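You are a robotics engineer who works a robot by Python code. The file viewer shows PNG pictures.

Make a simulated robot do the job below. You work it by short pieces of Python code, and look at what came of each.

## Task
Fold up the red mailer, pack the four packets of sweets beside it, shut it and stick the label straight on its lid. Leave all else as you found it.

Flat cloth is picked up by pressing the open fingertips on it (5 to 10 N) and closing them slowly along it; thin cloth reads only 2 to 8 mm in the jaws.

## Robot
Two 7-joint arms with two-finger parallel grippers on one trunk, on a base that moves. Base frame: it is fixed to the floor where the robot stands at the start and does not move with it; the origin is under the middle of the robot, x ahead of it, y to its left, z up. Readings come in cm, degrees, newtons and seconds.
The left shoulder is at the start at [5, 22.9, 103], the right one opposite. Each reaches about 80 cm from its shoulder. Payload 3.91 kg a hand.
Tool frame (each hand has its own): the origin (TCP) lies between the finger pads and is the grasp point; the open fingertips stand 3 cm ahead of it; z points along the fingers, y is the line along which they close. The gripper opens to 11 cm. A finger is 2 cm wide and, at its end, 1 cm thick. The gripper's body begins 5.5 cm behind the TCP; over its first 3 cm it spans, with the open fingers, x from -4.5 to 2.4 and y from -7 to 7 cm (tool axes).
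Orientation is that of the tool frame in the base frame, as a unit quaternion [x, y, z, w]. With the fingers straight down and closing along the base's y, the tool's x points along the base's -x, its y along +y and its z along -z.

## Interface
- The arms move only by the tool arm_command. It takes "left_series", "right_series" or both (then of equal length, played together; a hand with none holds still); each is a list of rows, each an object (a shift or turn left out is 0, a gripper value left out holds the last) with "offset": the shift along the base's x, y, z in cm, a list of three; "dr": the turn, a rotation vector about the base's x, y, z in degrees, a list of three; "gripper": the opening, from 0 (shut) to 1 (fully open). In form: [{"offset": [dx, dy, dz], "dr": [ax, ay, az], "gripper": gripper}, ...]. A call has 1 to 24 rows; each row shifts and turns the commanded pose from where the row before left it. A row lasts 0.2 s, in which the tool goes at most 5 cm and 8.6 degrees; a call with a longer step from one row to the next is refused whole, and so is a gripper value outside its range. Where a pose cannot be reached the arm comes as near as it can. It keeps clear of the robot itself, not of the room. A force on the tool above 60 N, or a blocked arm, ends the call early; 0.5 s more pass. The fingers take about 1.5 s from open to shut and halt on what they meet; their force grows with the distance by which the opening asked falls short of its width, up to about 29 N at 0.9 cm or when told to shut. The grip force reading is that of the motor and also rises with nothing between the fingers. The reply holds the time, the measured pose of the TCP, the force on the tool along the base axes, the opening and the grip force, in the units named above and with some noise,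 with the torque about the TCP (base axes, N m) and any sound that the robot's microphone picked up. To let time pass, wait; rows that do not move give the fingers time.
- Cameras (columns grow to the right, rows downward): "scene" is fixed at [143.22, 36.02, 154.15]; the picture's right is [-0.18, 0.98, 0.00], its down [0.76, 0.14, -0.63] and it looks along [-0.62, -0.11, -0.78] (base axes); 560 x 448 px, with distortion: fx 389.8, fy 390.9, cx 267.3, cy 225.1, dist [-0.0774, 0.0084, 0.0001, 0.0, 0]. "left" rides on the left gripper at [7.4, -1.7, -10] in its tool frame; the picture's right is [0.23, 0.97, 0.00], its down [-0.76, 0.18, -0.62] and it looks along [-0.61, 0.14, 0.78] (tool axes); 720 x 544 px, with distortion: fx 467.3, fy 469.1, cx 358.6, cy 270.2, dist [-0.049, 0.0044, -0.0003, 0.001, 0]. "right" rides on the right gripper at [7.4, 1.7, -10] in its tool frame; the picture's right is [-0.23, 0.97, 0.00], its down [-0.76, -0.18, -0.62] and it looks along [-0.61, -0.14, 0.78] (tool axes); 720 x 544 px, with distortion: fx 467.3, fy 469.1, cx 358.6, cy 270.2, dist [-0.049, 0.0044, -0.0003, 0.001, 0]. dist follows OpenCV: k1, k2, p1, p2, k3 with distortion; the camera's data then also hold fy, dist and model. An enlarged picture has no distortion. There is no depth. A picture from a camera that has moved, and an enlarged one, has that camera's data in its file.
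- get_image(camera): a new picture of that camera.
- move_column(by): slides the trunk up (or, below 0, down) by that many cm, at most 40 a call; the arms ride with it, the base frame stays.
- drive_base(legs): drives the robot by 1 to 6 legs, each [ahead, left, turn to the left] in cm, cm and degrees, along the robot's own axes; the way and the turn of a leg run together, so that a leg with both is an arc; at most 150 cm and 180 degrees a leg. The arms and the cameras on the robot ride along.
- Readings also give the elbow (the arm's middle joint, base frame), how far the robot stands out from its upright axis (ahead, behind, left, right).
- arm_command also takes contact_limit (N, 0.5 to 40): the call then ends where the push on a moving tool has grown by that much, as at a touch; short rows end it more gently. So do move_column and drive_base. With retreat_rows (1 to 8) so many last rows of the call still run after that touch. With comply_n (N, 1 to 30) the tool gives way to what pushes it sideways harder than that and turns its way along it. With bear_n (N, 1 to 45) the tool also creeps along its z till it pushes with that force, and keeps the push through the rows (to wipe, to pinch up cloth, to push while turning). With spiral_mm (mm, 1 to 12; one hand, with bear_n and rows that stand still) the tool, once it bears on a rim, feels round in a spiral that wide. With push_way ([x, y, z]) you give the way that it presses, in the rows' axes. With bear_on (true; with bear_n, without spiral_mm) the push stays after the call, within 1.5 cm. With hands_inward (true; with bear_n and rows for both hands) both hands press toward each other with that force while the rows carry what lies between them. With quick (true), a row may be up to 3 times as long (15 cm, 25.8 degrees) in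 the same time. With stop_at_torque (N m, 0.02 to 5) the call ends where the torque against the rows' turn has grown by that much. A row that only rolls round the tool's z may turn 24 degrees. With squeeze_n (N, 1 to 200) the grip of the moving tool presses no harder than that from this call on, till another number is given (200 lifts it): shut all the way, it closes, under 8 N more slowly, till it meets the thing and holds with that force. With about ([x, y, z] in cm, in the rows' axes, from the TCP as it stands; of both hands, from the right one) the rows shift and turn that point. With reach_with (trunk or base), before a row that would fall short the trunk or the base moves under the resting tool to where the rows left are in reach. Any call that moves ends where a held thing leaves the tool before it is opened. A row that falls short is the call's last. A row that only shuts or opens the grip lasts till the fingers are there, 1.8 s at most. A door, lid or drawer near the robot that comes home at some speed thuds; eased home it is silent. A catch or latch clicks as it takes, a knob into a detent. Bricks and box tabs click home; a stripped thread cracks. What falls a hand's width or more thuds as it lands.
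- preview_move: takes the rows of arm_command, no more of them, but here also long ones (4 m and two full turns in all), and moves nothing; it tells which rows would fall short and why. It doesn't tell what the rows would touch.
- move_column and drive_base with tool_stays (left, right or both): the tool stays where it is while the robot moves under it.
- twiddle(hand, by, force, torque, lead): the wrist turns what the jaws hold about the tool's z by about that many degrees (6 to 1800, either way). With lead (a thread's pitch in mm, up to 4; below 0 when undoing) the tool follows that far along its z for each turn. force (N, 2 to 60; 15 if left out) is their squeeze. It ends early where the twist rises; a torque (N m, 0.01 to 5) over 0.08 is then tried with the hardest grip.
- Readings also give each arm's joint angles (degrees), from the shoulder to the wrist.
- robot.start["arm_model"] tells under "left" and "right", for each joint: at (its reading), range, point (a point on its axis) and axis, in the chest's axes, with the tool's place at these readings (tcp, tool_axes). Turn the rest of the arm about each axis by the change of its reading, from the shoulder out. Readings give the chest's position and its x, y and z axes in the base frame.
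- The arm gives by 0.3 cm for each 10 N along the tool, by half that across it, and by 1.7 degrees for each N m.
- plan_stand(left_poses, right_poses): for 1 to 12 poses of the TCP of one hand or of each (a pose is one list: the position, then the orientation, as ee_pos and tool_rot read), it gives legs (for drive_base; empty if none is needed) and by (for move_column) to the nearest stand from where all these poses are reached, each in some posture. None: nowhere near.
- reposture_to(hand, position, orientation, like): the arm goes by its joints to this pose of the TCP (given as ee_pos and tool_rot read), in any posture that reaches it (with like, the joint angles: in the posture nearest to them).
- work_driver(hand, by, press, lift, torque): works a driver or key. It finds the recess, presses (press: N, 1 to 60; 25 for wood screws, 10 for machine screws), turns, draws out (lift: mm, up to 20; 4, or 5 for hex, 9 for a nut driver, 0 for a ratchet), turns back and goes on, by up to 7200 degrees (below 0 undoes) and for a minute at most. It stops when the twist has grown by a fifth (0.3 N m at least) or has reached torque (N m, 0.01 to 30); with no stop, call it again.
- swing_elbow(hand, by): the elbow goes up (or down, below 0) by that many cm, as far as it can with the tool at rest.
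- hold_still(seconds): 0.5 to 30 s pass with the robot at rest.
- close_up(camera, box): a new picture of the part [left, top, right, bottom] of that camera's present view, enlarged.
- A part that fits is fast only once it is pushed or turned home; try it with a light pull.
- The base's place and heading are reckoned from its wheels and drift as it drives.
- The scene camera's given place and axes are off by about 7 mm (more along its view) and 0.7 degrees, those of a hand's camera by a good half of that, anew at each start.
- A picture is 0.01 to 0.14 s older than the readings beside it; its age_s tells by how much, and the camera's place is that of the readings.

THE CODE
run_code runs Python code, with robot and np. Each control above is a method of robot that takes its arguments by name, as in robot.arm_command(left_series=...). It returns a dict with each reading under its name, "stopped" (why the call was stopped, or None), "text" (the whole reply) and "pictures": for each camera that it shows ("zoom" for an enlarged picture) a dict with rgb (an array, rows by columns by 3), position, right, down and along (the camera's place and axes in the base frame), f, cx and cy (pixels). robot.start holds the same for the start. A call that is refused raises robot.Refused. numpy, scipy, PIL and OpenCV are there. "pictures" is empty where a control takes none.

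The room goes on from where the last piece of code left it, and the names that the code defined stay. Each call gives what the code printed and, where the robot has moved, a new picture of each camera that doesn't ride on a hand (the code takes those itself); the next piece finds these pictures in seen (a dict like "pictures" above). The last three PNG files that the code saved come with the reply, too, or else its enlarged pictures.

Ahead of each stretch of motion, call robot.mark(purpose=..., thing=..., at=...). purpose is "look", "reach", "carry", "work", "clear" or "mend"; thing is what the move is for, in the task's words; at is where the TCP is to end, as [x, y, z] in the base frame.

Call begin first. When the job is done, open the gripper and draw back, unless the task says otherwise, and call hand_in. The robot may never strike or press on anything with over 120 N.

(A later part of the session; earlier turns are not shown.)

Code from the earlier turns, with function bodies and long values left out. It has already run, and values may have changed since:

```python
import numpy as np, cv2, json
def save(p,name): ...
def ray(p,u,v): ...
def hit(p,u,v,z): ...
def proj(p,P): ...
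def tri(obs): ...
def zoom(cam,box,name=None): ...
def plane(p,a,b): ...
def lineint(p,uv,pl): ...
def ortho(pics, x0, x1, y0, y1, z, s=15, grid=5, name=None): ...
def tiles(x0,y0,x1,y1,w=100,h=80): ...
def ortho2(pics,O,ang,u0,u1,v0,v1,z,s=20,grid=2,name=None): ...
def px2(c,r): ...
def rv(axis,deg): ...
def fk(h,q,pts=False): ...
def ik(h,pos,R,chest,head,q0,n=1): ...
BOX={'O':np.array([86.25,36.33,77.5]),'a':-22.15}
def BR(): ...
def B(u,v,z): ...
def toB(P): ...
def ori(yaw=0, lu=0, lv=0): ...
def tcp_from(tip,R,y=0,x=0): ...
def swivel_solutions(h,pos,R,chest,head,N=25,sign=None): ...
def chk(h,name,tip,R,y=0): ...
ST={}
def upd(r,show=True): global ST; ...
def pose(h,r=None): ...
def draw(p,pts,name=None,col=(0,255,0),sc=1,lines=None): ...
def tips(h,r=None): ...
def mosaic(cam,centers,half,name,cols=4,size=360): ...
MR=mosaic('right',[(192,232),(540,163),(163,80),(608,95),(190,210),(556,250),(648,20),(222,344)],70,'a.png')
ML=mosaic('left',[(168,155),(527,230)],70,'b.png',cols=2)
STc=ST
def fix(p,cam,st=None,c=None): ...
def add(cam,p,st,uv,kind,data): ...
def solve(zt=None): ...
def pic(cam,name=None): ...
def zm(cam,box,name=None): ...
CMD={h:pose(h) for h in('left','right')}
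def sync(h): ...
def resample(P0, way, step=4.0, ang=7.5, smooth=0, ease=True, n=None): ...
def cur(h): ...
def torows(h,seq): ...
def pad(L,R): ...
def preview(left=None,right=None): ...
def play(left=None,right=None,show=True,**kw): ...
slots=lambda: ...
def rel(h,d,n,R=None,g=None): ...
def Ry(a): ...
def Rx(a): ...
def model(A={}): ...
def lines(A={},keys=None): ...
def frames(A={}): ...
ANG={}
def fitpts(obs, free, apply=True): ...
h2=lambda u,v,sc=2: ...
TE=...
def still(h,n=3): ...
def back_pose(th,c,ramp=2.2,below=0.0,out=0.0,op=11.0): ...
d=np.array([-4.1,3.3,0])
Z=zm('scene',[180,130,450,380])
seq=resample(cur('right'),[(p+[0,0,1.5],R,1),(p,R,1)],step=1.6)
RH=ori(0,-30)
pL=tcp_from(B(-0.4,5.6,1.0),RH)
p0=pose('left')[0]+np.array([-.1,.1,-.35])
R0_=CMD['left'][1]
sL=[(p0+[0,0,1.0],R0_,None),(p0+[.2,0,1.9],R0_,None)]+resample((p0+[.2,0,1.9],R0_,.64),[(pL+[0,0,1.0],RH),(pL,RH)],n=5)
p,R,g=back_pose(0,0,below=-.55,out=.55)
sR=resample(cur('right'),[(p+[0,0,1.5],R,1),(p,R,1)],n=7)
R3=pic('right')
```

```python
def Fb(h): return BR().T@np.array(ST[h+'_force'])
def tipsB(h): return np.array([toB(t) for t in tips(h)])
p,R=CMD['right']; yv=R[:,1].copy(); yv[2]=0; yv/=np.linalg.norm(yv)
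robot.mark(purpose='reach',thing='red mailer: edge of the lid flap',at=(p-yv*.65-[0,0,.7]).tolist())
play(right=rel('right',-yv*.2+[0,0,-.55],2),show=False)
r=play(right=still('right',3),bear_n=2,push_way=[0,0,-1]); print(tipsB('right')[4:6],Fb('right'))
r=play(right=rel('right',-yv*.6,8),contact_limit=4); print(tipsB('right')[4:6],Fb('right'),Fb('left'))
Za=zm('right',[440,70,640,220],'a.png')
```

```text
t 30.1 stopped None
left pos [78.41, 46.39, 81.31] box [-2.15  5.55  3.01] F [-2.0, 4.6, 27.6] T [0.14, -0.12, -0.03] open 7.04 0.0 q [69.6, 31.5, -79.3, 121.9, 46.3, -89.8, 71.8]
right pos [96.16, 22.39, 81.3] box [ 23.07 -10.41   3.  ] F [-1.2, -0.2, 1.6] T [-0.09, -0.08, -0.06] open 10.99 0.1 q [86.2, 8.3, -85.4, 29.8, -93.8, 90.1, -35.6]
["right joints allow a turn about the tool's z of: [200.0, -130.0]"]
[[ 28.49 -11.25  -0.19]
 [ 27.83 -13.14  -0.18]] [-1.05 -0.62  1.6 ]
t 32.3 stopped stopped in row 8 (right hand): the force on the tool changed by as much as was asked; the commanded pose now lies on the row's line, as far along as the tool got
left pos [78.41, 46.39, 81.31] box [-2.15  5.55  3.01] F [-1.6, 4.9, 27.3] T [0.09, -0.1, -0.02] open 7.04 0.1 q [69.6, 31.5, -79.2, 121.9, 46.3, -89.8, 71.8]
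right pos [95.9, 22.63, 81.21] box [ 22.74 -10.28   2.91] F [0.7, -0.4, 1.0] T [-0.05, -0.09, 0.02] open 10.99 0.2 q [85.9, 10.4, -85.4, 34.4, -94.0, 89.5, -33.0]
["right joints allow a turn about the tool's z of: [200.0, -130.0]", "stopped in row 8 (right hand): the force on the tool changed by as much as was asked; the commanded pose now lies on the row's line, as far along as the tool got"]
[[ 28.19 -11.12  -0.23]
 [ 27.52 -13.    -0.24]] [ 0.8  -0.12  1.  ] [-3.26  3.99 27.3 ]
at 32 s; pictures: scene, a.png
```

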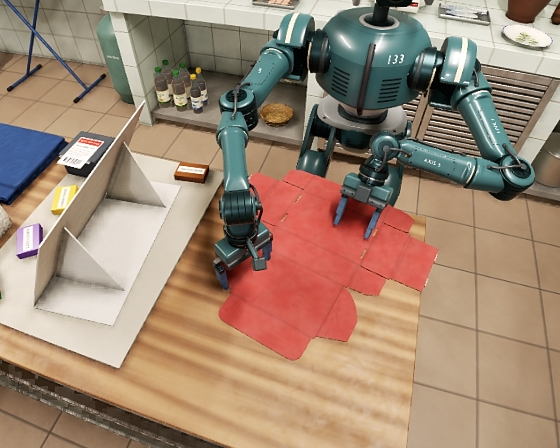

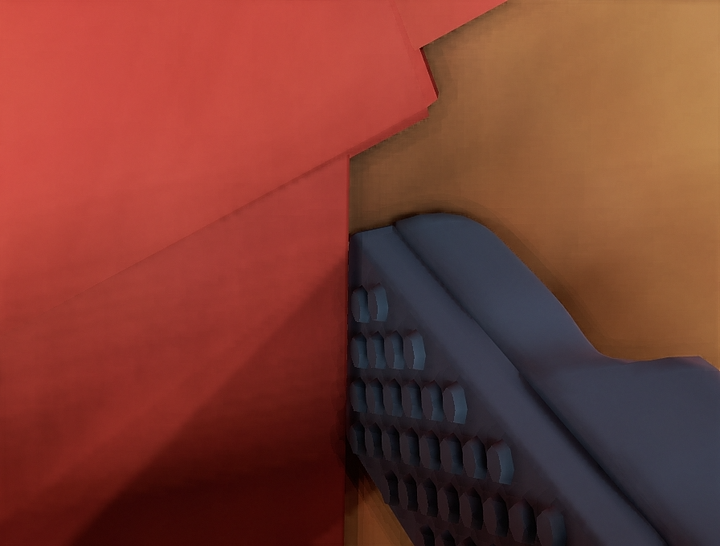

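```python
dB=CMD['right'][0]-back_pose(0,0,below=.1)[0]; print(BR().T@dB)
def bp(th,c,**k):
    p,R,g=back_pose(th,c,below=k.pop('below',.1),**k); return (p+dB,R,g)
seq=[bp(0,.14),bp(0,.22),bp(1.5,.23),bp(4,.25),bp(8,.3),bp(13,.38),bp(18,.45),bp(23,.5),bp(28,.5,below=.15)]
robot.mark(purpose='work',thing='red mailer: fold up the back wall',at=bp(110,.5)[0].tolist())
r=play(right=seq); print(tipsB('right')[4:6],Fb('right'),Fb('left'))
Z=zm('scene',[180,130,450,380]); draw(Z,None,'a.png',sc=2,lines=lines({'b':14,'lid':22}))
R3=pic('right','b.png'); L3=pic('left','c.png')
```

```text
[ 0.12  0.1  -0.1 ]
t 34.6 stopped None
left pos [78.37, 46.38, 81.31] box [-2.19  5.53  3.01] F [-3.1, 4.6, 27.1] T [0.1, -0.11, -0.16] open 7.04 0.0 q [69.6, 31.5, -79.2, 121.9, 46.5, -89.6, 71.4]
right pos [92.88, 22.93, 90.14] box [ 19.82 -11.09  11.84] F [-0.1, 0.6, -0.6] T [-0.03, 0.0, 0.04] open 10.99 0.1 q [91.3, 23.7, -79.4, 57.6, -88.6, 93.3, -24.4]
["right joints allow a turn about the tool's z of: [190.0, -140.0]"]
  err right [ 0.11 -0.16 -0.29] [-0.1  0.6 -0.2]
[[ 25.36 -11.31   8.77]
 [ 24.76 -13.19   8.46]] [-0.31  0.52 -0.6 ] [-4.55  3.17 27.1 ]
at 35 s; pictures: scene, a.png, b.png, c.png
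```

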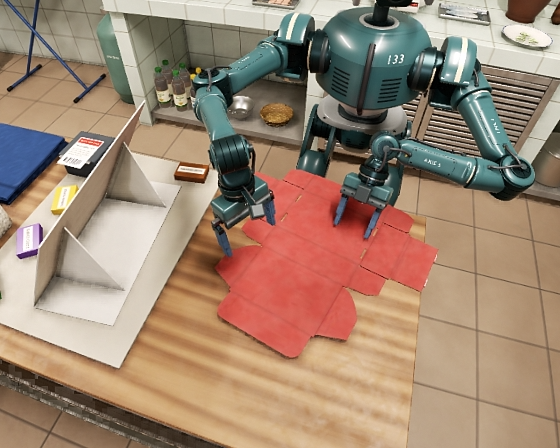

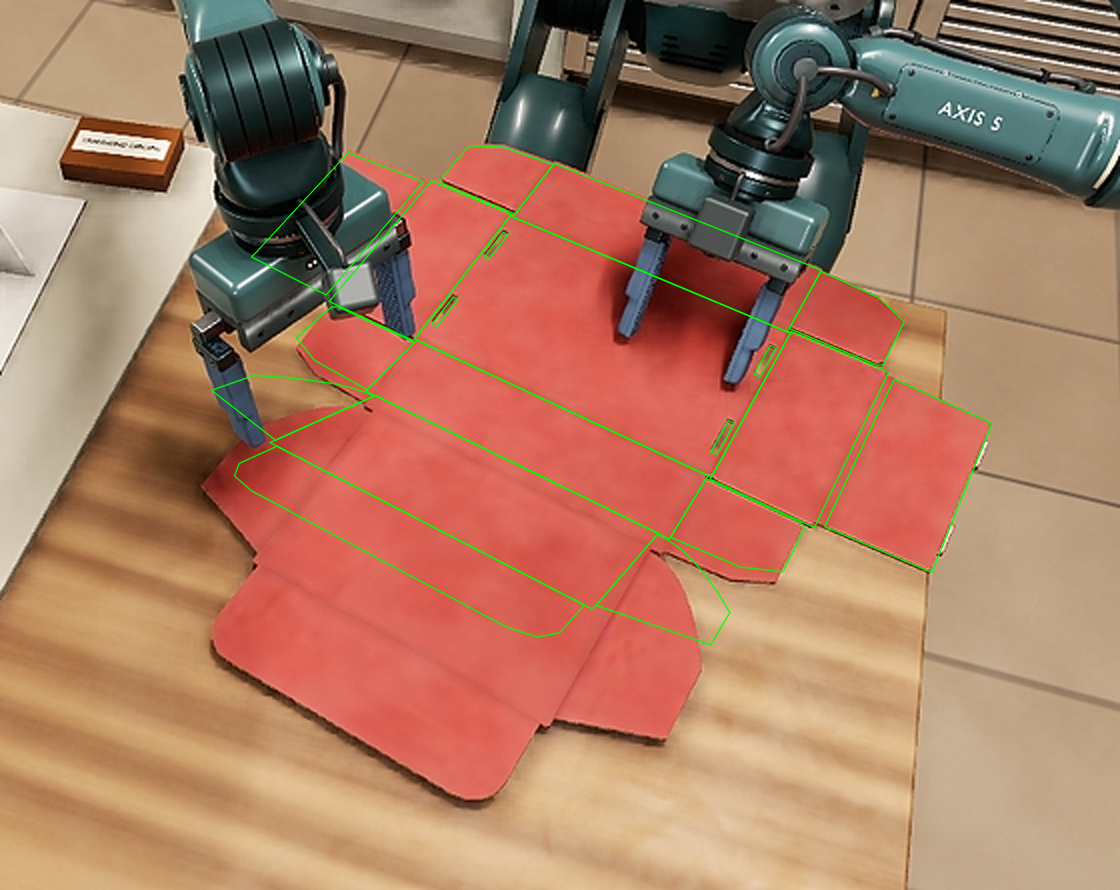

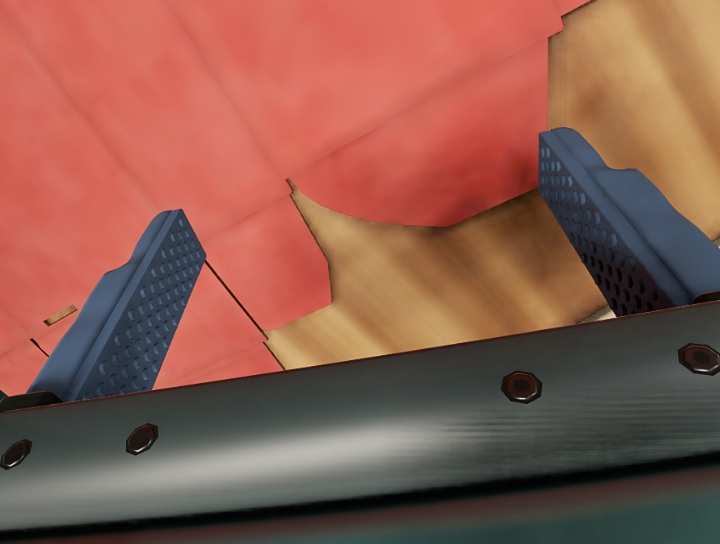

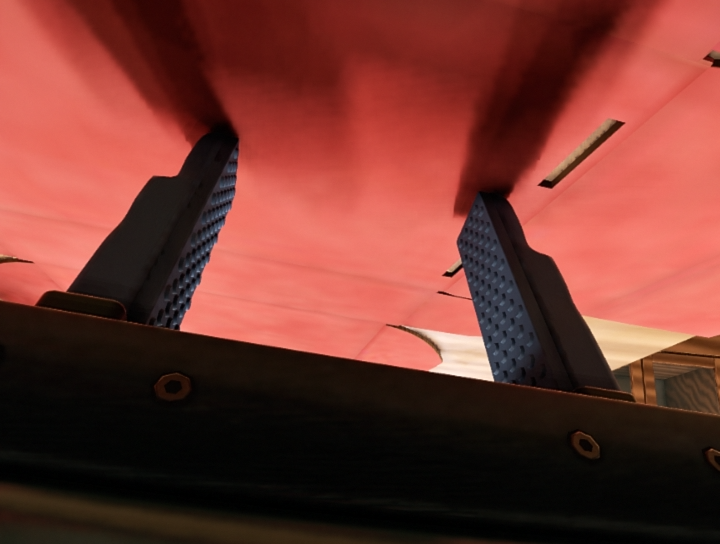

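```python
Z1=zm('scene',[205,245,325,341]); Z2=zm('scene',[270,270,390,366])
A={'b':0,'lid':4}
draw(Z1,None,'a.png',sc=2,lines=lines(A)); draw(Z2,None,'b.png',sc=2,lines=lines(A)); draw(R3,None,'c.png',sc=2,lines=lines(A))
```

```text
at 35 s; pictures: a.png, b.png, c.png
```

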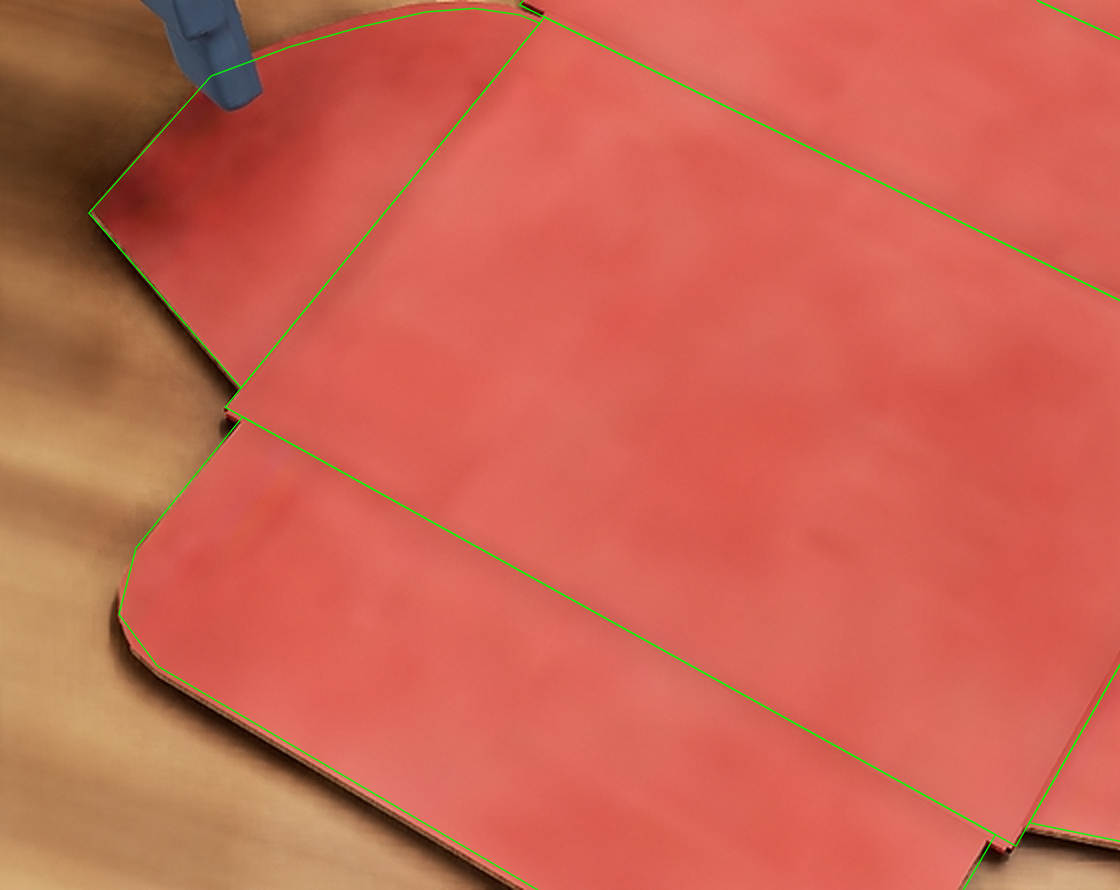

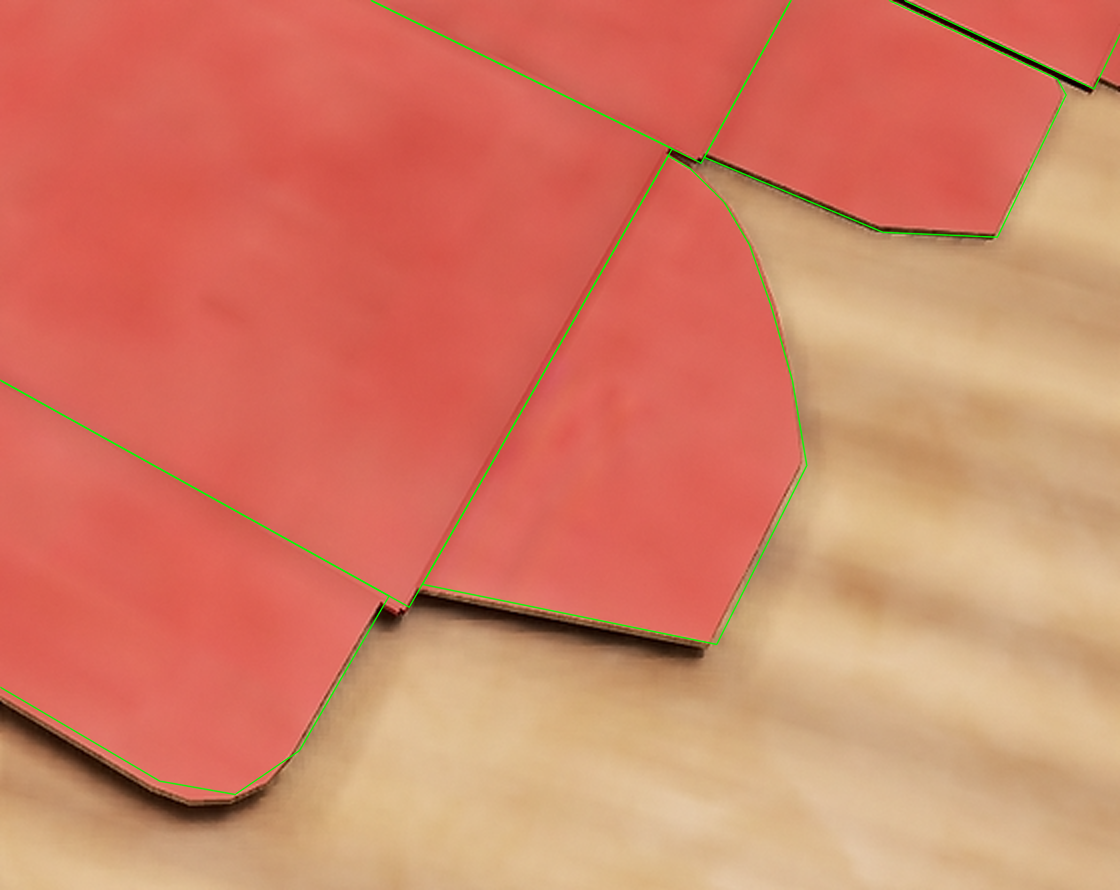

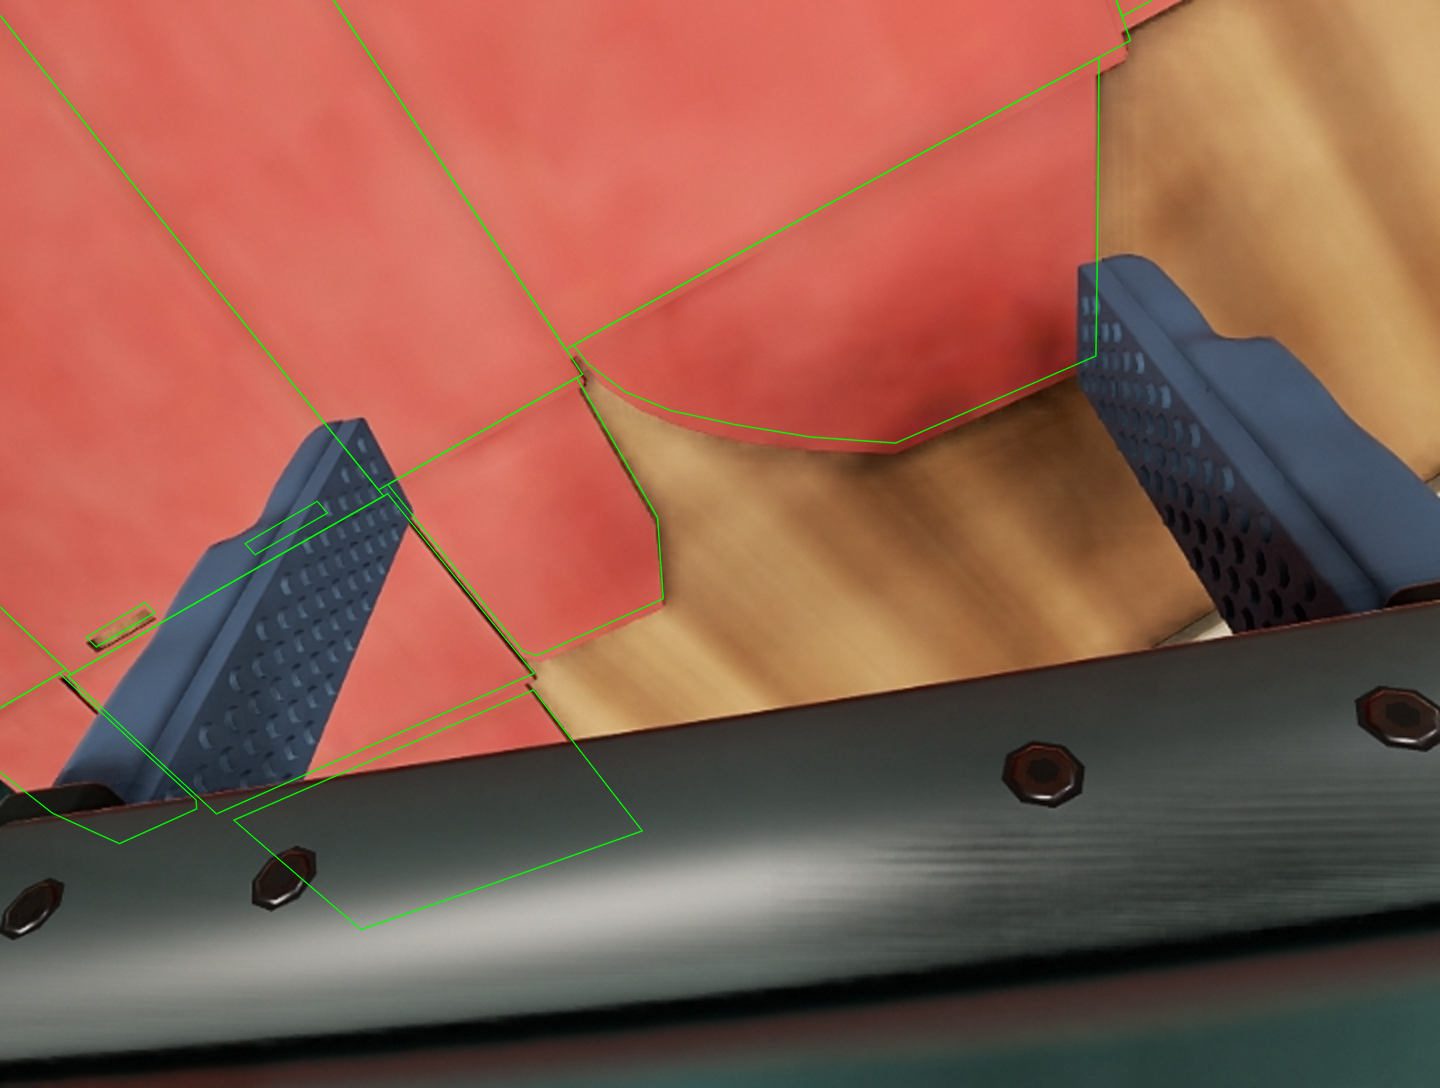

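```python
ANG.update({'b':0,'lid':3.8})
def panel_pts(A,keys=None,d=.5):
    out={}
    for k,v in model(A).items():
        if k.startswith('slot') or (keys and k not in keys): continue
        c=v[:-1].mean(0); P=[]
        for a,b in zip(v[:-1],v[1:]):
            E=np.linspace(a,b,max(2,int(np.linalg.norm(b-a)/d)))
            for t in (0,.15,.3,.5,.75): P.append(E*(1-t)+c*t)
        out[k]=BOX['O']+np.vstack(P)@BR().T
    return out
def gboxes(h,op):
    s=1 if h=='right' else -1; o=op/2
    return {'f+':([-1,o,.3],[1,o+1,3]),'f-':([-1,-o-1,.3],[1,-o,3]),'F+':([-1,o,-5.5],[1,o+1.6,.3]),'F-':([-1,-o-1.6,-5.5],[1,-o,.3]),
      'body':([-2.4,-7.2,-8.5],[2.4,7.2,-5.5]),'bump':([-4.5,-1.7,-9.5],[0,1.7,-5.5]),'upper':([-3,-6,-12],[3,6,-8.5]),'wrist':([-4.3,-4.3,-24],[4.3,4.3,-12]),'cam':([5,s*1.7-2,-13],[9.8,s*1.7+2,-8.7])}
def bdist(Q,lo,hi):
    lo=np.array(lo);hi=np.array(hi);d=np.maximum(lo-Q,Q-hi)
    return np.linalg.norm(np.maximum(d,0),axis=1)+np.minimum(d.max(1),0)
def gpts(h,ps):
    P=[]
    for lo,hi in gboxes(h,ps[2]*11).values():
        G=np.stack(np.meshgrid(*[np.linspace(a,b,max(2,int((b-a)/1.5)+1)) for a,b in zip(lo,hi)],indexing='ij'),-1).reshape(-1,3); P.append(G)
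    return ps[0]+np.vstack(P)@ps[1].T
def clear(h,ps,A,other=None,lim=1.2,label=''):
    out=[]; PP=panel_pts(A)
    if other is not None: PP['hand']=gpts('left' if h=='right' else 'right',other)
    for n,(lo,hi) in gboxes(h,ps[2]*11).items():
        for k,P in PP.items():
            d=bdist((P-ps[0])@ps[1],lo,hi).min()
            if d<(3.5 if k=='hand' else lim): out.append('%s/%s %.2f'%(n,k,d))
    print(label,'zmin %.1f'%(gpts(h,ps)[:,2].min()-BOX['O'][2]),'; '.join(out))
def lid_pose(d,i,below,ramp,op,lean=0,out=0):
    t=np.radians(d); r=13.0
    C=np.array([14.55+r*np.cos(t),-12.6,-.1+r*np.sin(t)])
    x=np.array([.337*np.cos(t),.9415,.337*np.sin(t)]); x/=np.linalg.norm(x)
    y=np.array([x[1],-x[0],0]); y/=np.linalg.norm(y); z=np.cross(x,y)
    R=rv(x,ramp)@np.c_[x,y,z]@rv([0,1,0],lean)
    tip=C-y*(i-out)+R@np.array([0,0,below]); R=BR()@R
    return tcp_from(B(*tip),R,op/2),R,op/11
PH1=[(3.8,.2,.93,4.5,11,0),(6,.28,.93,4.5,11,0),(10,.3,.93,5,11,0),(16,.3,.95,6,11,0),(23,.25,1.0,6,11,0),(31,.1,1.5,6,10.5,1),(40,0,2.1,5,9.5,3),(49,0,2.8,4,8.5,5),(58,0,3.5,3,7.5,8),(67,0,4.1,2,6.3,11),(76,0,4.6,1,5,13),(84,0,4.9,0,3.5,15),(90,-.1,5,0,2,15)]
LH=(pose('left')[0],pose('left')[1],.64)
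for a in PH1:
    ps=lid_pose(*a); clear('right',ps,{'lid':a[0]},LH,label=str(a[0]))
print(BR().T@ps[1],toB(ps[0]))
p,R,g=lid_pose(3.8,0,.85,4.5,11,out=.5)
seq=resample(cur('right'),[(p+BR()@[.3,-.1,4],R,1),(p,R,1)],step=2.5)
print([toB(p+R@np.array([0,y,3])) for y in(5.5,6.5,-5.5)])
preview(right=seq+[lid_pose(*a) for a in PH1])
```

```text
3.8 zmin -0.3 f+/lid 1.11; f+/dR -0.18; f-/lid 0.54; f-/dR 0.94
6 zmin 0.2 f+/lid 1.10; f+/dR -0.26; f-/lid 0.96
10 zmin 1.1 f+/lid 1.09; f+/dR -0.27
16 zmin 2.3 f+/lid 1.08; f+/dR -0.26
23 zmin 3.8 f+/lid 1.08; f+/dR -0.20
31 zmin 4.8 f+/lid 1.12; f+/dR -0.04; F+/dR 1.09
40 zmin 5.9 f+/lid 1.13; f+/dR 0.07; F+/dR 0.48
49 zmin 6.7 f+/lid 1.06; f+/dR 0.13; F+/lid 1.16; F+/dR 0.08
58 zmin 7.3 f+/lid 0.96; f+/dR 0.67; F+/lid 0.98; F+/dR 0.09
67 zmin 7.8 f+/lid 0.77; f+/dR 0.56; F+/lid 0.79; F+/dR 0.09
76 zmin 8.1 f+/lid 0.56; f+/dR 0.50; F+/lid 0.58; F+/dR 0.10
84 zmin 8.2 f+/lid 0.31; f+/dR 0.32; F+/lid 0.31; F+/dR 0.10
90 zmin 8.2 f+/lid 0.20; f+/dR 0.20; F+/lid 0.20; F+/dR 0.20
[[ 0.    1.    0.  ]
 [ 0.82  0.    0.57]
 [ 0.57  0.   -0.82]] [ 13.65 -11.46  11.26]
[array([ 27.94, -12.73,  -0.09]), array([ 28.88, -13.06,  -0.16]), array([17.6 , -9.06,  0.78])]
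preview: every row is in reach
at 35 s; pictures: scene
```

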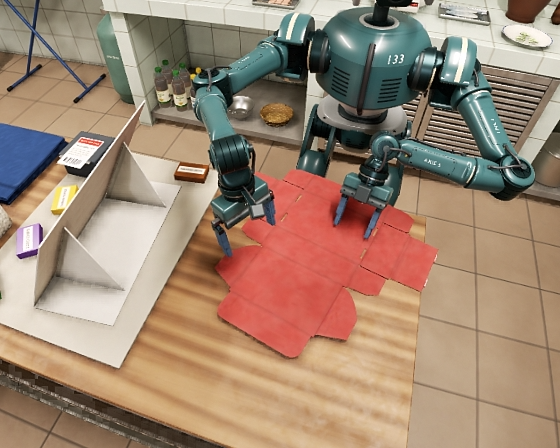

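```python
sync('right')
p,R,g=lid_pose(3.8,0,.75,4.5,11,out=.5)
robot.mark(purpose='mend',thing='red mailer: edge of the lid flap',at=p.tolist())
seq=resample(cur('right'),[(p+BR()@[.3,-.1,3.5],R,1),(p,R,1)],step=2.5)
r=play(right=seq); print(tipsB('right')[4:8],Fb('right'))
Za=zm('right',[440,40,680,220]); draw(Za,tips('right'),'a.png',lines=lines(ANG))
```

```text
t 36.1 stopped None
left pos [78.37, 46.38, 81.31] box [-2.19  5.53  3.01] F [-2.8, 5.1, 26.7] T [0.07, -0.11, -0.14] open 7.04 0.0 q [69.6, 31.5, -79.2, 121.9, 46.5, -89.6, 71.4]
right pos [95.71, 21.96, 81.8] box [ 22.81 -10.97   3.5 ] F [-0.5, -0.2, -0.2] T [0.01, -0.02, -0.02] open 10.99 0.0 q [86.4, 10.2, -84.2, 31.0, -91.9, 91.1, -36.3]
["right joints allow a turn about the tool's z of: [210.0, -130.0]"]
  err right [-0.17  0.07  0.06] [-0.1 -0.1  0.2]
[[ 28.12 -11.71   0.11]
 [ 27.45 -13.59   0.07]
 [ 28.39 -13.92  -0.  ]
 [ 29.06 -12.04   0.04]] [-0.39 -0.37 -0.2 ]
at 36 s; pictures: scene, a.png
```

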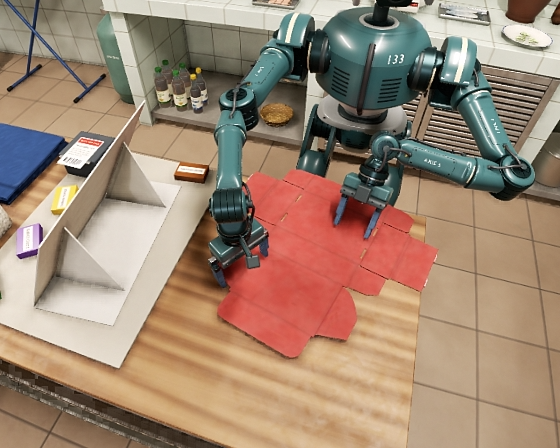

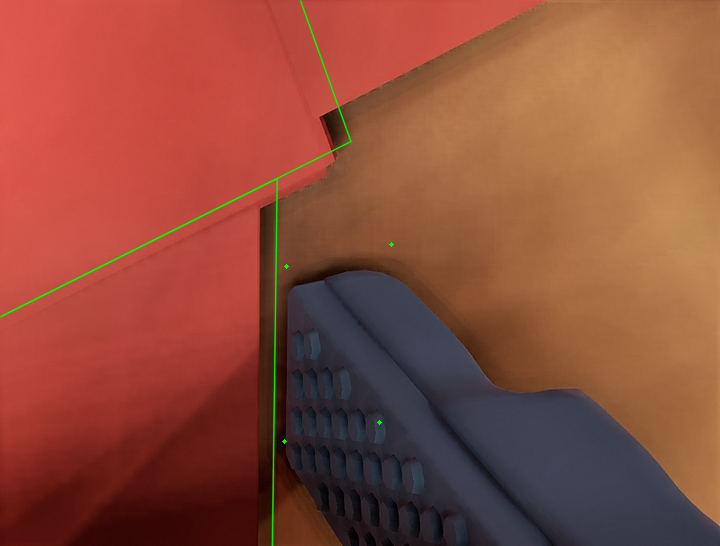

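```python
def camT(p,h,st):
    P,R=pose(h,st); return R.T@(np.array(p['position'])-P), R.T@np.c_[p['right'],p['down'],p['along']]
print(camT(fix(MR[0],'right',STc),'right',STc)[0], camT(Za,'right',ST)[0],camT(R3,'right',ST)[0])
CT={'right':camT(fix(MR[0],'right',STc),'right',STc),'left':camT(fix(ML[0],'left',STc),'left',STc)}
def intool(p,h):
    q=dict(p); q['position']=CT[h][0]; q['right'],q['down'],q['along']=CT[h][1].T; return q
def atpose(p,h,ps=None):
    P,R=(ps or pose(h))[:2]; q=dict(p); q['position']=P+R@CT[h][0]; q['right'],q['down'],q['along']=(R@CT[h][1]).T; return q
q=intool(Za,'right')
print(proj(q,[[.98,5.56,2.98],[-.98,5.56,2.98]]))
for z in(2.1,2.3,2.5): print(hit(q,260,300,z),hit(q,259,500,z))
for i in range(4): print(robot.get_image(camera='right')['pictures']['right']['position'])
```

```text
[ 7.2   1.68 -9.86] [  7.1    1.53 -10.09] [  4.86  -2.25 -19.02]
[[288.29 287.46]
 [286.12 458.92]]
[1.34 5.04 2.1 ] [-0.84  5.03  2.1 ]
[1.24 5.09 2.3 ] [-0.98  5.08  2.3 ]
[1.15 5.15 2.5 ] [-1.11  5.14  2.5 ]
[102.11  25.85  91.93]
[102.11  25.85  91.93]
[102.11  25.85  91.93]
[102.11  25.85  91.93]
at 36 s; pictures: none, as the robot has not moved
```

```python
PH1=[(3.8,0,.8,4.5,11,0),(3.8,.2,.85,4.5,11,0)]+PH1[1:]
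robot.mark(purpose='work',thing='red mailer: raise the lid',at=lid_pose(*PH1[-1])[0].tolist())
r=play(right=[lid_pose(*a) for a in PH1[:9]]); print(Fb('right'),Fb('left'))
Z=zm('scene',[180,130,450,380]); draw(Z,None,'a.png',sc=2,lines=lines({'b':0,'lid':49}))
R3=pic('right','b.png')
```

```text
t 38.4 stopped None
left pos [78.37, 46.55, 81.35] box [-2.25  5.69  3.05] F [-3.3, 5.2, 25.5] T [0.1, -0.04, -0.35] open 7.04 0.2 q [69.7, 31.6, -79.2, 122.0, 46.8, -89.5, 71.1]
right pos [92.11, 22.33, 89.04] box [ 19.32 -11.93  10.74] F [4.7, -5.8, 2.8] T [-0.13, -0.22, -0.2] open 8.67 3.2 q [86.1, 32.3, -74.9, 68.0, -86.3, 84.5, -27.7]
["right joints allow a turn about the tool's z of: [200.0, -140.0]"]
  err right [ 0.39 -0.16  0.55] [-0.1 -1.2 -0.7]
[ 6.48 -3.71  2.8 ] [-4.96  3.66 25.5 ]
at 38 s; pictures: scene, a.png, b.png
```

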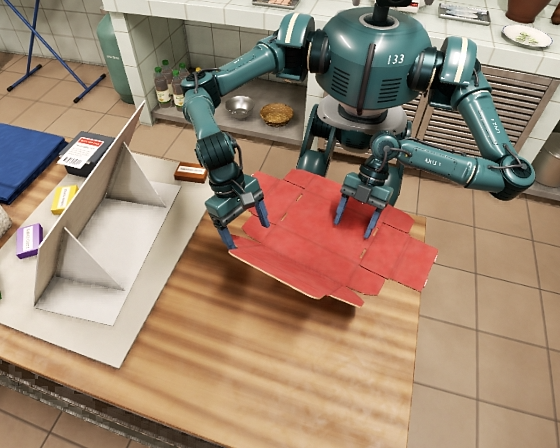

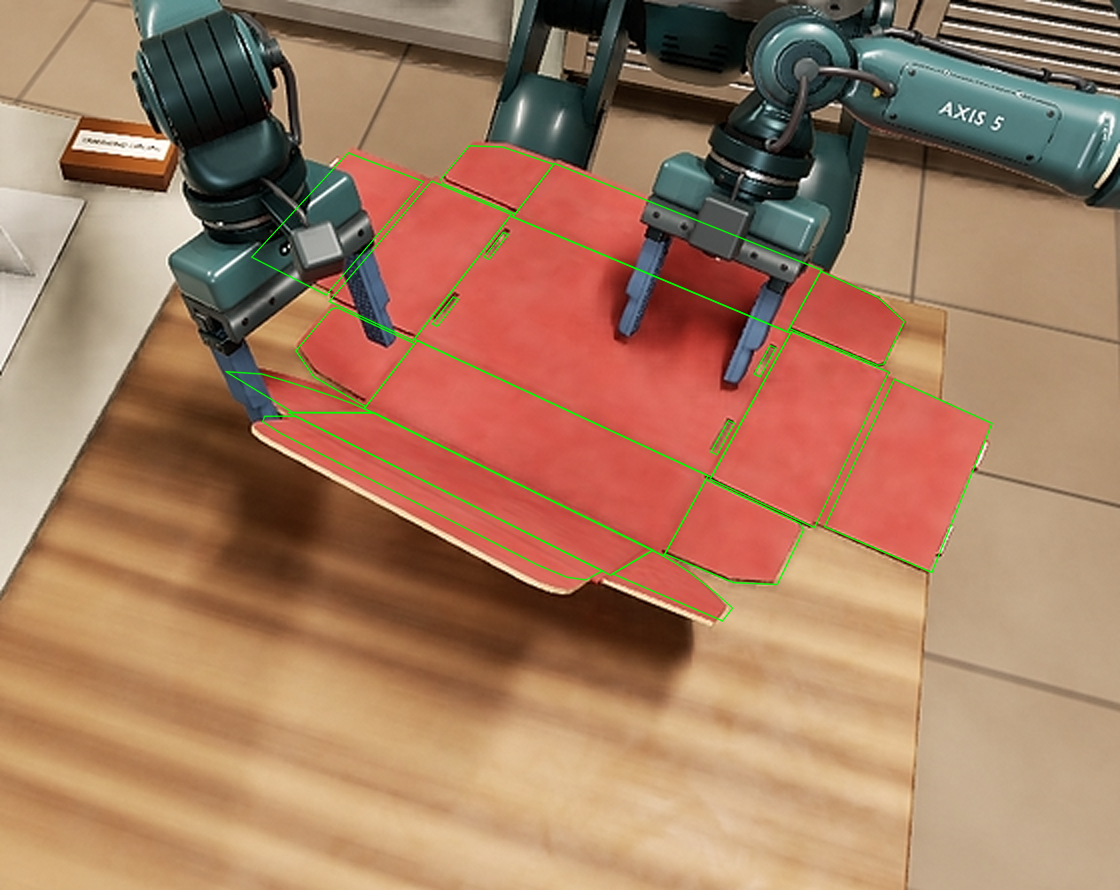

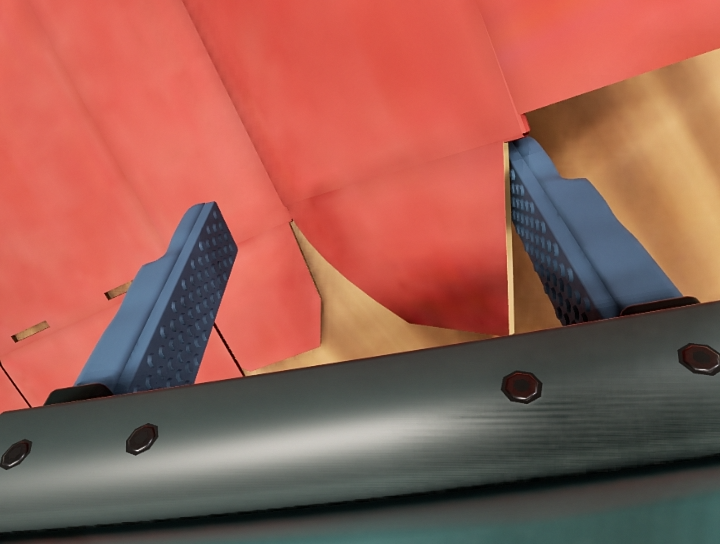

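```python
def moment(h,pt,axis):
    F=Fb(h); T=BR().T@np.array(ST[h+'_ft_torque']); r=(toB(ST[h+'_ee_pos'])-np.array(pt))/100
    return float((T+np.cross(r,F))@np.array(axis))
r=upd(robot.hold_still(seconds=1.0)); print(Fb('right'),moment('right',[14.55,0,-.1],[0,1,0]))
Za=zm('right',[400,80,680,340],'a.png')
Zb=zm('scene',[200,210,290,282],'b.png')
```

```text
t 39.4 stopped None
left pos [78.37, 46.55, 81.35] box [-2.25  5.69  3.05] F [-4.2, 5.8, 25.4] T [0.14, -0.03, -0.36] open 7.04 0.3 q [69.7, 31.6, -79.2, 122.0, 46.8, -89.5, 71.1]
right pos [91.95, 22.48, 88.96] box [ 19.11 -11.85  10.66] F [5.2, -5.4, 3.0] T [-0.12, -0.18, -0.18] open 8.67 3.7 q [86.0, 32.1, -74.8, 67.5, -85.8, 84.8, -28.1]
[ 6.8  -3.16  3.  ] 0.3835767011412995
at 39 s; pictures: scene, a.png, b.png
```

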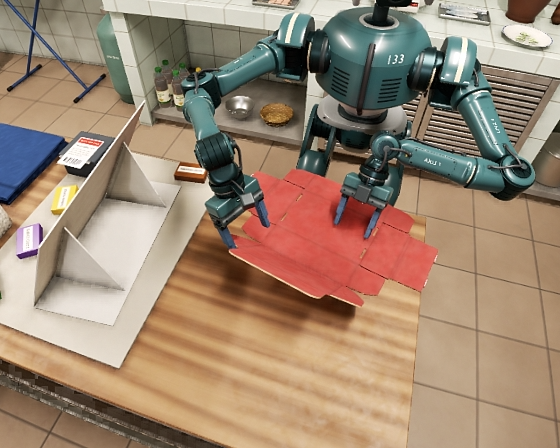

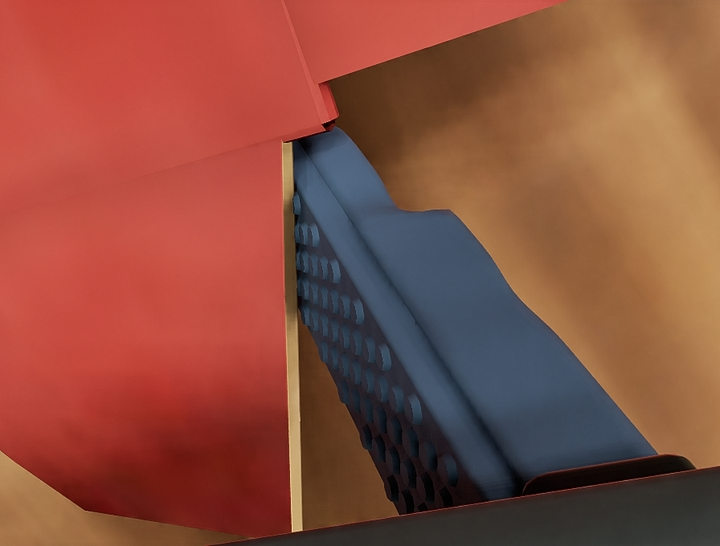

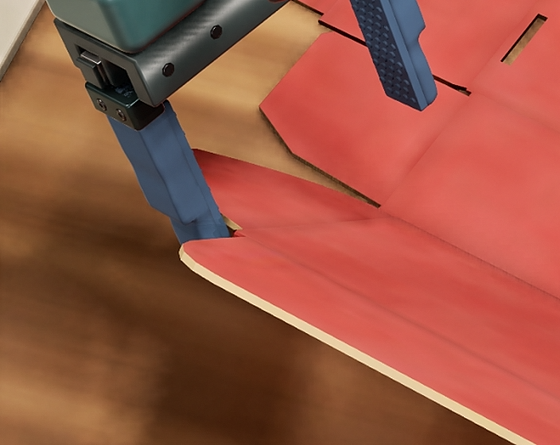

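```python
def lid_grip(tb,psi,op=0,shrink=0):
    T=frames({'b':tb,'lid':psi-tb})['lid']; c,s=np.cos(np.radians(35)),np.sin(np.radians(35))
    Rl=np.array([[s,c,0],[0,0,-1],[-c,s,0]]).T; R=T[0]@Rl
    tip=T[0]@np.array([22.7,-10.0,-.1])+T[1]-R[:,1]*max(0,op/2-.1)-shrink*np.array([np.cos(np.radians(tb)),0,np.sin(np.radians(tb))])
    R=BR()@R; return tcp_from(B(*tip),R),R,op/11
seq=[lid_pose(54,0,3.2,4.5,8,6.5),lid_pose(60,0,3.7,5,7,9),lid_pose(66,0,4.3,6,6,11),lid_pose(71,0,4.8,7.5,5,13),lid_pose(76,0,5.3,9,3.6,14.5),lid_grip(0,80,2.4),lid_grip(0,80,1.2),lid_grip(0,80,0)]
for ps,d in zip(seq,(54,60,66,71,76,80,80,80)): clear('right',ps,{'lid':d},LH,label=str(d),lim=.6)
PH2=[(6,86),(13,93),(21,100),(30,106),(39,110),(48,111),(57,110),(66,107),(75,103),(84,98),(92,92),(99,86),(106,80),(112,74)]
for tb,psi in PH2[3::3]+PH2[-1:]: clear('right',lid_grip(tb,psi),{'b':tb,'lid':psi-tb},LH,label=str(tb),lim=.6); clear('left',LH,{'b':tb,'lid':psi-tb},lim=2)
print([ (round(np.linalg.norm(x['offset']),1),round(np.linalg.norm(x['dr']),1)) for x in torows('right',seq+[lid_grip(*a) for a in PH2])])
preview(right=seq+[lid_grip(*a) for a in PH2])
robot.mark(purpose='work',thing='red mailer: raise the lid and pinch it',at=seq[-1][0].tolist())
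r=play(left=still('left',2),bear_n=38,push_way=[0,0,-1],bear_on=True,show=False)
r=play(right=seq+[seq[-1]]*2); print(Fb('right'),moment('right',[14.55,0,-.1],[0,1,0]))
Z=zm('scene',[180,130,450,380]); draw(Z,None,'a.png',sc=2,lines=lines({'b':0,'lid':80}))
R3=pic('right','b.png')
```

```text
54 zmin 7.0 f+/dR 0.45; F+/dR 0.08
60 zmin 7.3 f+/dR 0.60; F+/dR 0.09
66 zmin 7.5 f+/dR 0.58; F+/dR 0.10
71 zmin 7.5 f+/lid 0.52; f+/dR 0.53; F+/lid 0.52; F+/dR 0.10
76 zmin 7.5 f+/lid 0.34; f+/dR 0.35; F+/lid 0.29; F+/dR 0.10
80 zmin 7.2 f+/lid 0.20; f+/dR 0.20; F+/lid 0.39; F+/dR 0.20
80 zmin 7.2 f+/lid 0.20; f+/dR 0.20; F+/lid 0.39; F+/dR 0.20
80 zmin 7.2 f+/lid 0.10; f+/dR 0.10; f-/lid -0.10; f-/dR -0.10; F+/lid 0.35; F+/dR 0.10; F-/lid 0.34; F-/dR -0.10
30 zmin 10.5 f+/lid 0.10; f+/dR 0.10; f-/lid -0.10; f-/dR -0.10; F+/lid 0.35; F+/dR 0.10; F-/lid 0.34; F-/dR -0.10
 zmin -0.1 f+/base 0.02; f+/sL 1.46; f-/base 0.17
57 zmin 12.7 f+/lid 0.10; f+/dR 0.10; f-/lid -0.10; f-/dR -0.10; F+/lid 0.35; F+/dR 0.10; F-/lid 0.34; F-/dR -0.10
 zmin -0.1 f+/base 0.02; f+/sL 1.46; f-/base 0.17
84 zmin 14.4 f+/lid 0.10; f+/dR 0.10; f-/lid -0.10; f-/dR -0.10; F+/lid 0.35; F+/dR 0.10; F-/lid 0.34; F-/dR -0.10
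 zmin -0.1 f+/base 0.02; f+/sL 1.46; f-/base 0.17
106 zmin 14.1 f+/lid 0.10; f+/dR 0.10; f-/lid -0.10; f-/dR -0.10; F+/lid 0.35; F+/dR 0.10; F-/lid 0.34; F-/dR -0.10
 zmin -0.1 f+/base 0.02; f+/sL 1.46; f-/base 0.17
112 zmin 13.6 f+/lid 0.10; f+/dR 0.10; f-/lid -0.10; f-/dR -0.10; F+/lid 0.35; F+/dR 0.10; F-/lid 0.34; F-/dR -0.10
 zmin -0.1 f+/base 0.02; f+/sL 1.46; f-/base 0.17
[(np.float64(0.7), np.float64(3.0)), (np.float64(0.7), np.float64(4.0)), (np.float64(0.8), np.float64(3.7)), (np.float64(0.7), np.float64(3.6)), (np.float64(0.6), np.float64(3.2)), (np.float64(0.7), np.float64(2.6)), (np.float64(0.6), np.float64(0.0)), (np.float64(0.5), np.float64(0.0)), (np.float64(1.4), np.float64(6.0)), (np.float64(1.7), np.float64(7.0)), (np.float64(1.8), np.float64(7.0)), (np.float64(1.7), np.float64(6.0)), (np.float64(1.5), np.float64(4.0)), (np.float64(1.2), np.float64(1.0)), (np.float64(1.0), np.float64(1.0)), (np.float64(0.9), np.float64(3.0)), (np.float64(0.7), np.float64(4.0)), (np.float64(0.4), np.float64(5.0)), (np.float64(0.2), np.float64(6.0)), (np.float64(0.3), np.float64(6.0)), (np.float64(0.4), np.float64(6.0)), (np.float64(0.6), np.float64(6.0))]
preview: every row is in reach
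t 42.2 stopped None
left pos [78.33, 46.56, 81.33] box [-2.29  5.68  3.03] F [-5.5, 6.8, 37.9] T [0.12, -0.12, -0.33] open 7.04 0.1 q [69.4, 31.7, -79.3, 122.2, 45.9, -89.3, 71.3]
right pos [89.23, 23.89, 88.89] box [ 16.07 -11.52  10.59] F [-1.6, 1.7, 0.8] T [0.22, 0.42, -0.11] open 0.26 28.5 q [78.6, 36.3, -67.1, 69.4, -72.6, 83.3, -41.9]
["right joints allow a turn about the tool's z of: [220.0, -130.0]"]
  err right [-0.32  0.2   0.24] [0.1 0.6 0. ]
[-2.11  1.01  0.8 ] 0.23381701224822715
at 42 s; pictures: scene, a.png, b.png
```

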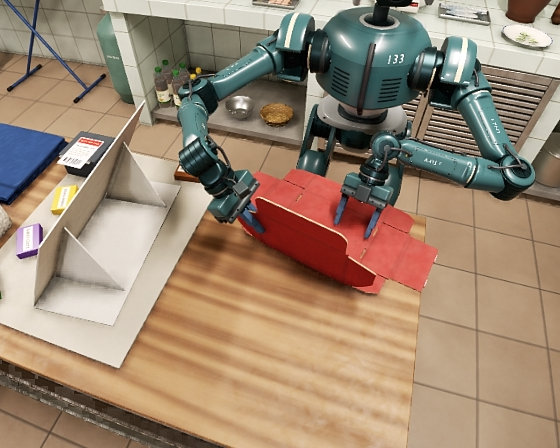

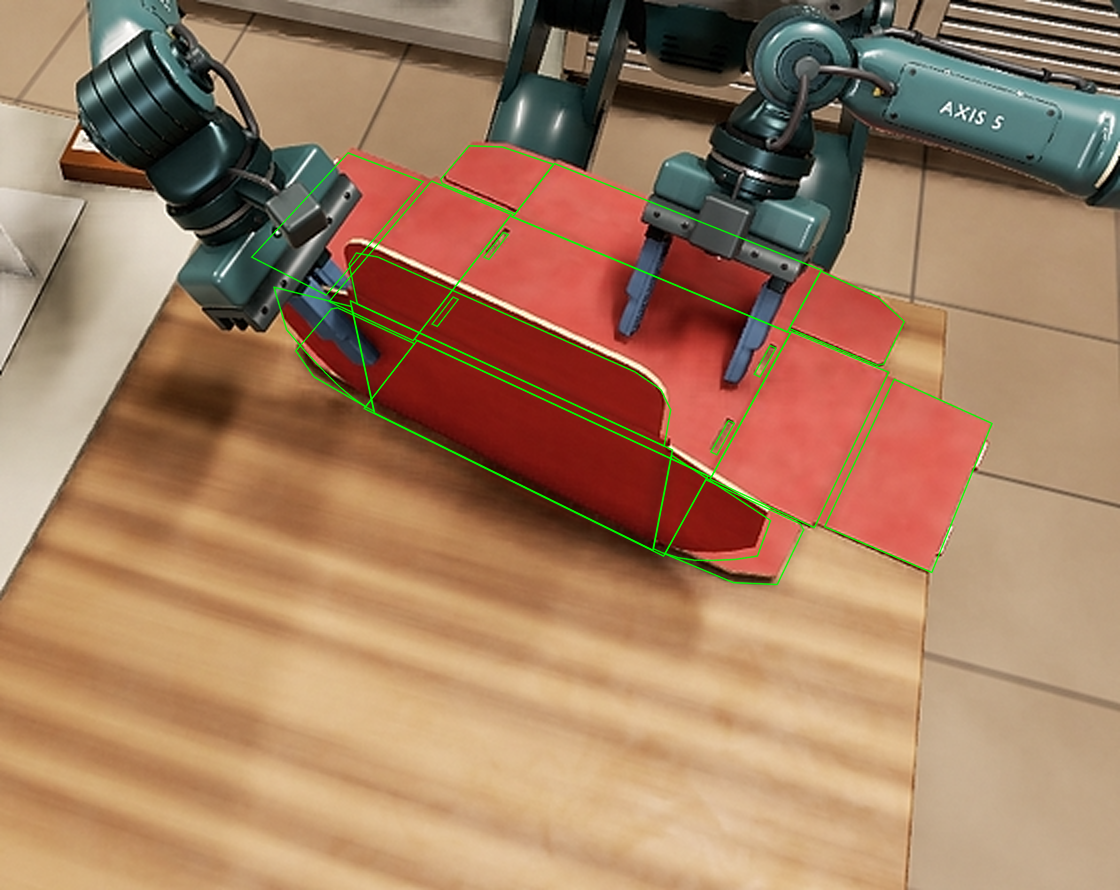

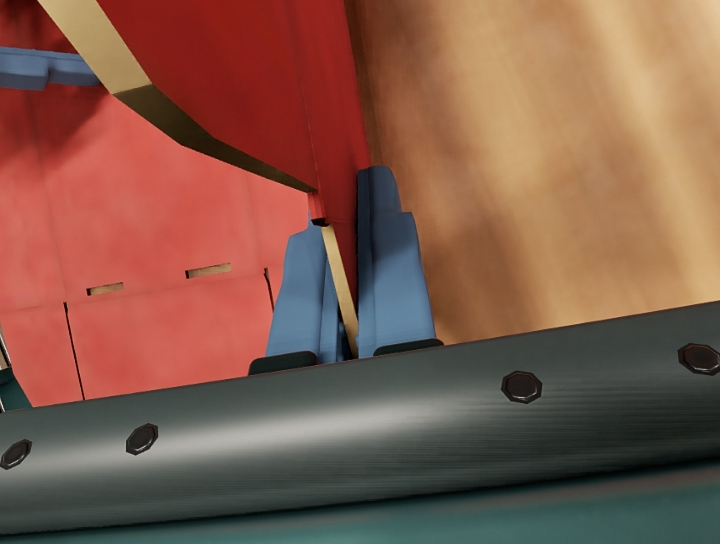

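```python
robot.mark(purpose='work',thing='red mailer: fold up the back wall',at=lid_grip(112,74)[0].tolist())
r=play(right=[lid_grip(*a) for a in PH2[:8]])
def hinge(tb): return [7.36+7.19*np.cos(np.radians(tb)),0,-.1+7.19*np.sin(np.radians(tb))]
print(Fb('right'),Fb('left'),'M lid',moment('right',hinge(66),[0,1,0]),'M back',moment('right',[7.36,0,-.1],[0,1,0]))
Z=zm('scene',[180,130,450,380]); draw(Z,None,'a.png',sc=2,lines=lines({'b':66,'lid':41}))
```

```text
t 44.4 stopped None
left pos [78.39, 46.51, 81.36] box [-2.21  5.66  3.06] F [-5.4, 4.6, 39.1] T [-0.05, -0.02, -0.23] open 7.04 0.0 q [69.4, 31.7, -79.2, 122.3, 46.0, -89.4, 71.6]
right pos [80.65, 27.34, 94.58] box [  6.82 -11.4   16.28] F [-0.4, 4.5, -13.8] T [0.17, 0.47, -0.02] open 0.26 29.0 q [81.0, 52.2, -65.9, 113.0, -91.6, 70.4, -21.7]
["right joints allow a turn about the tool's z of: [190.0, -150.0]"]
  err right [-0.36  0.32 -0.33] [-0.6  1.   0.2]
[ -2.     4.05 -13.8 ] [-6.7   2.34 39.1 ] M lid -0.174413270261996 M back 0.0978336283632198
at 44 s; pictures: scene, a.png
```

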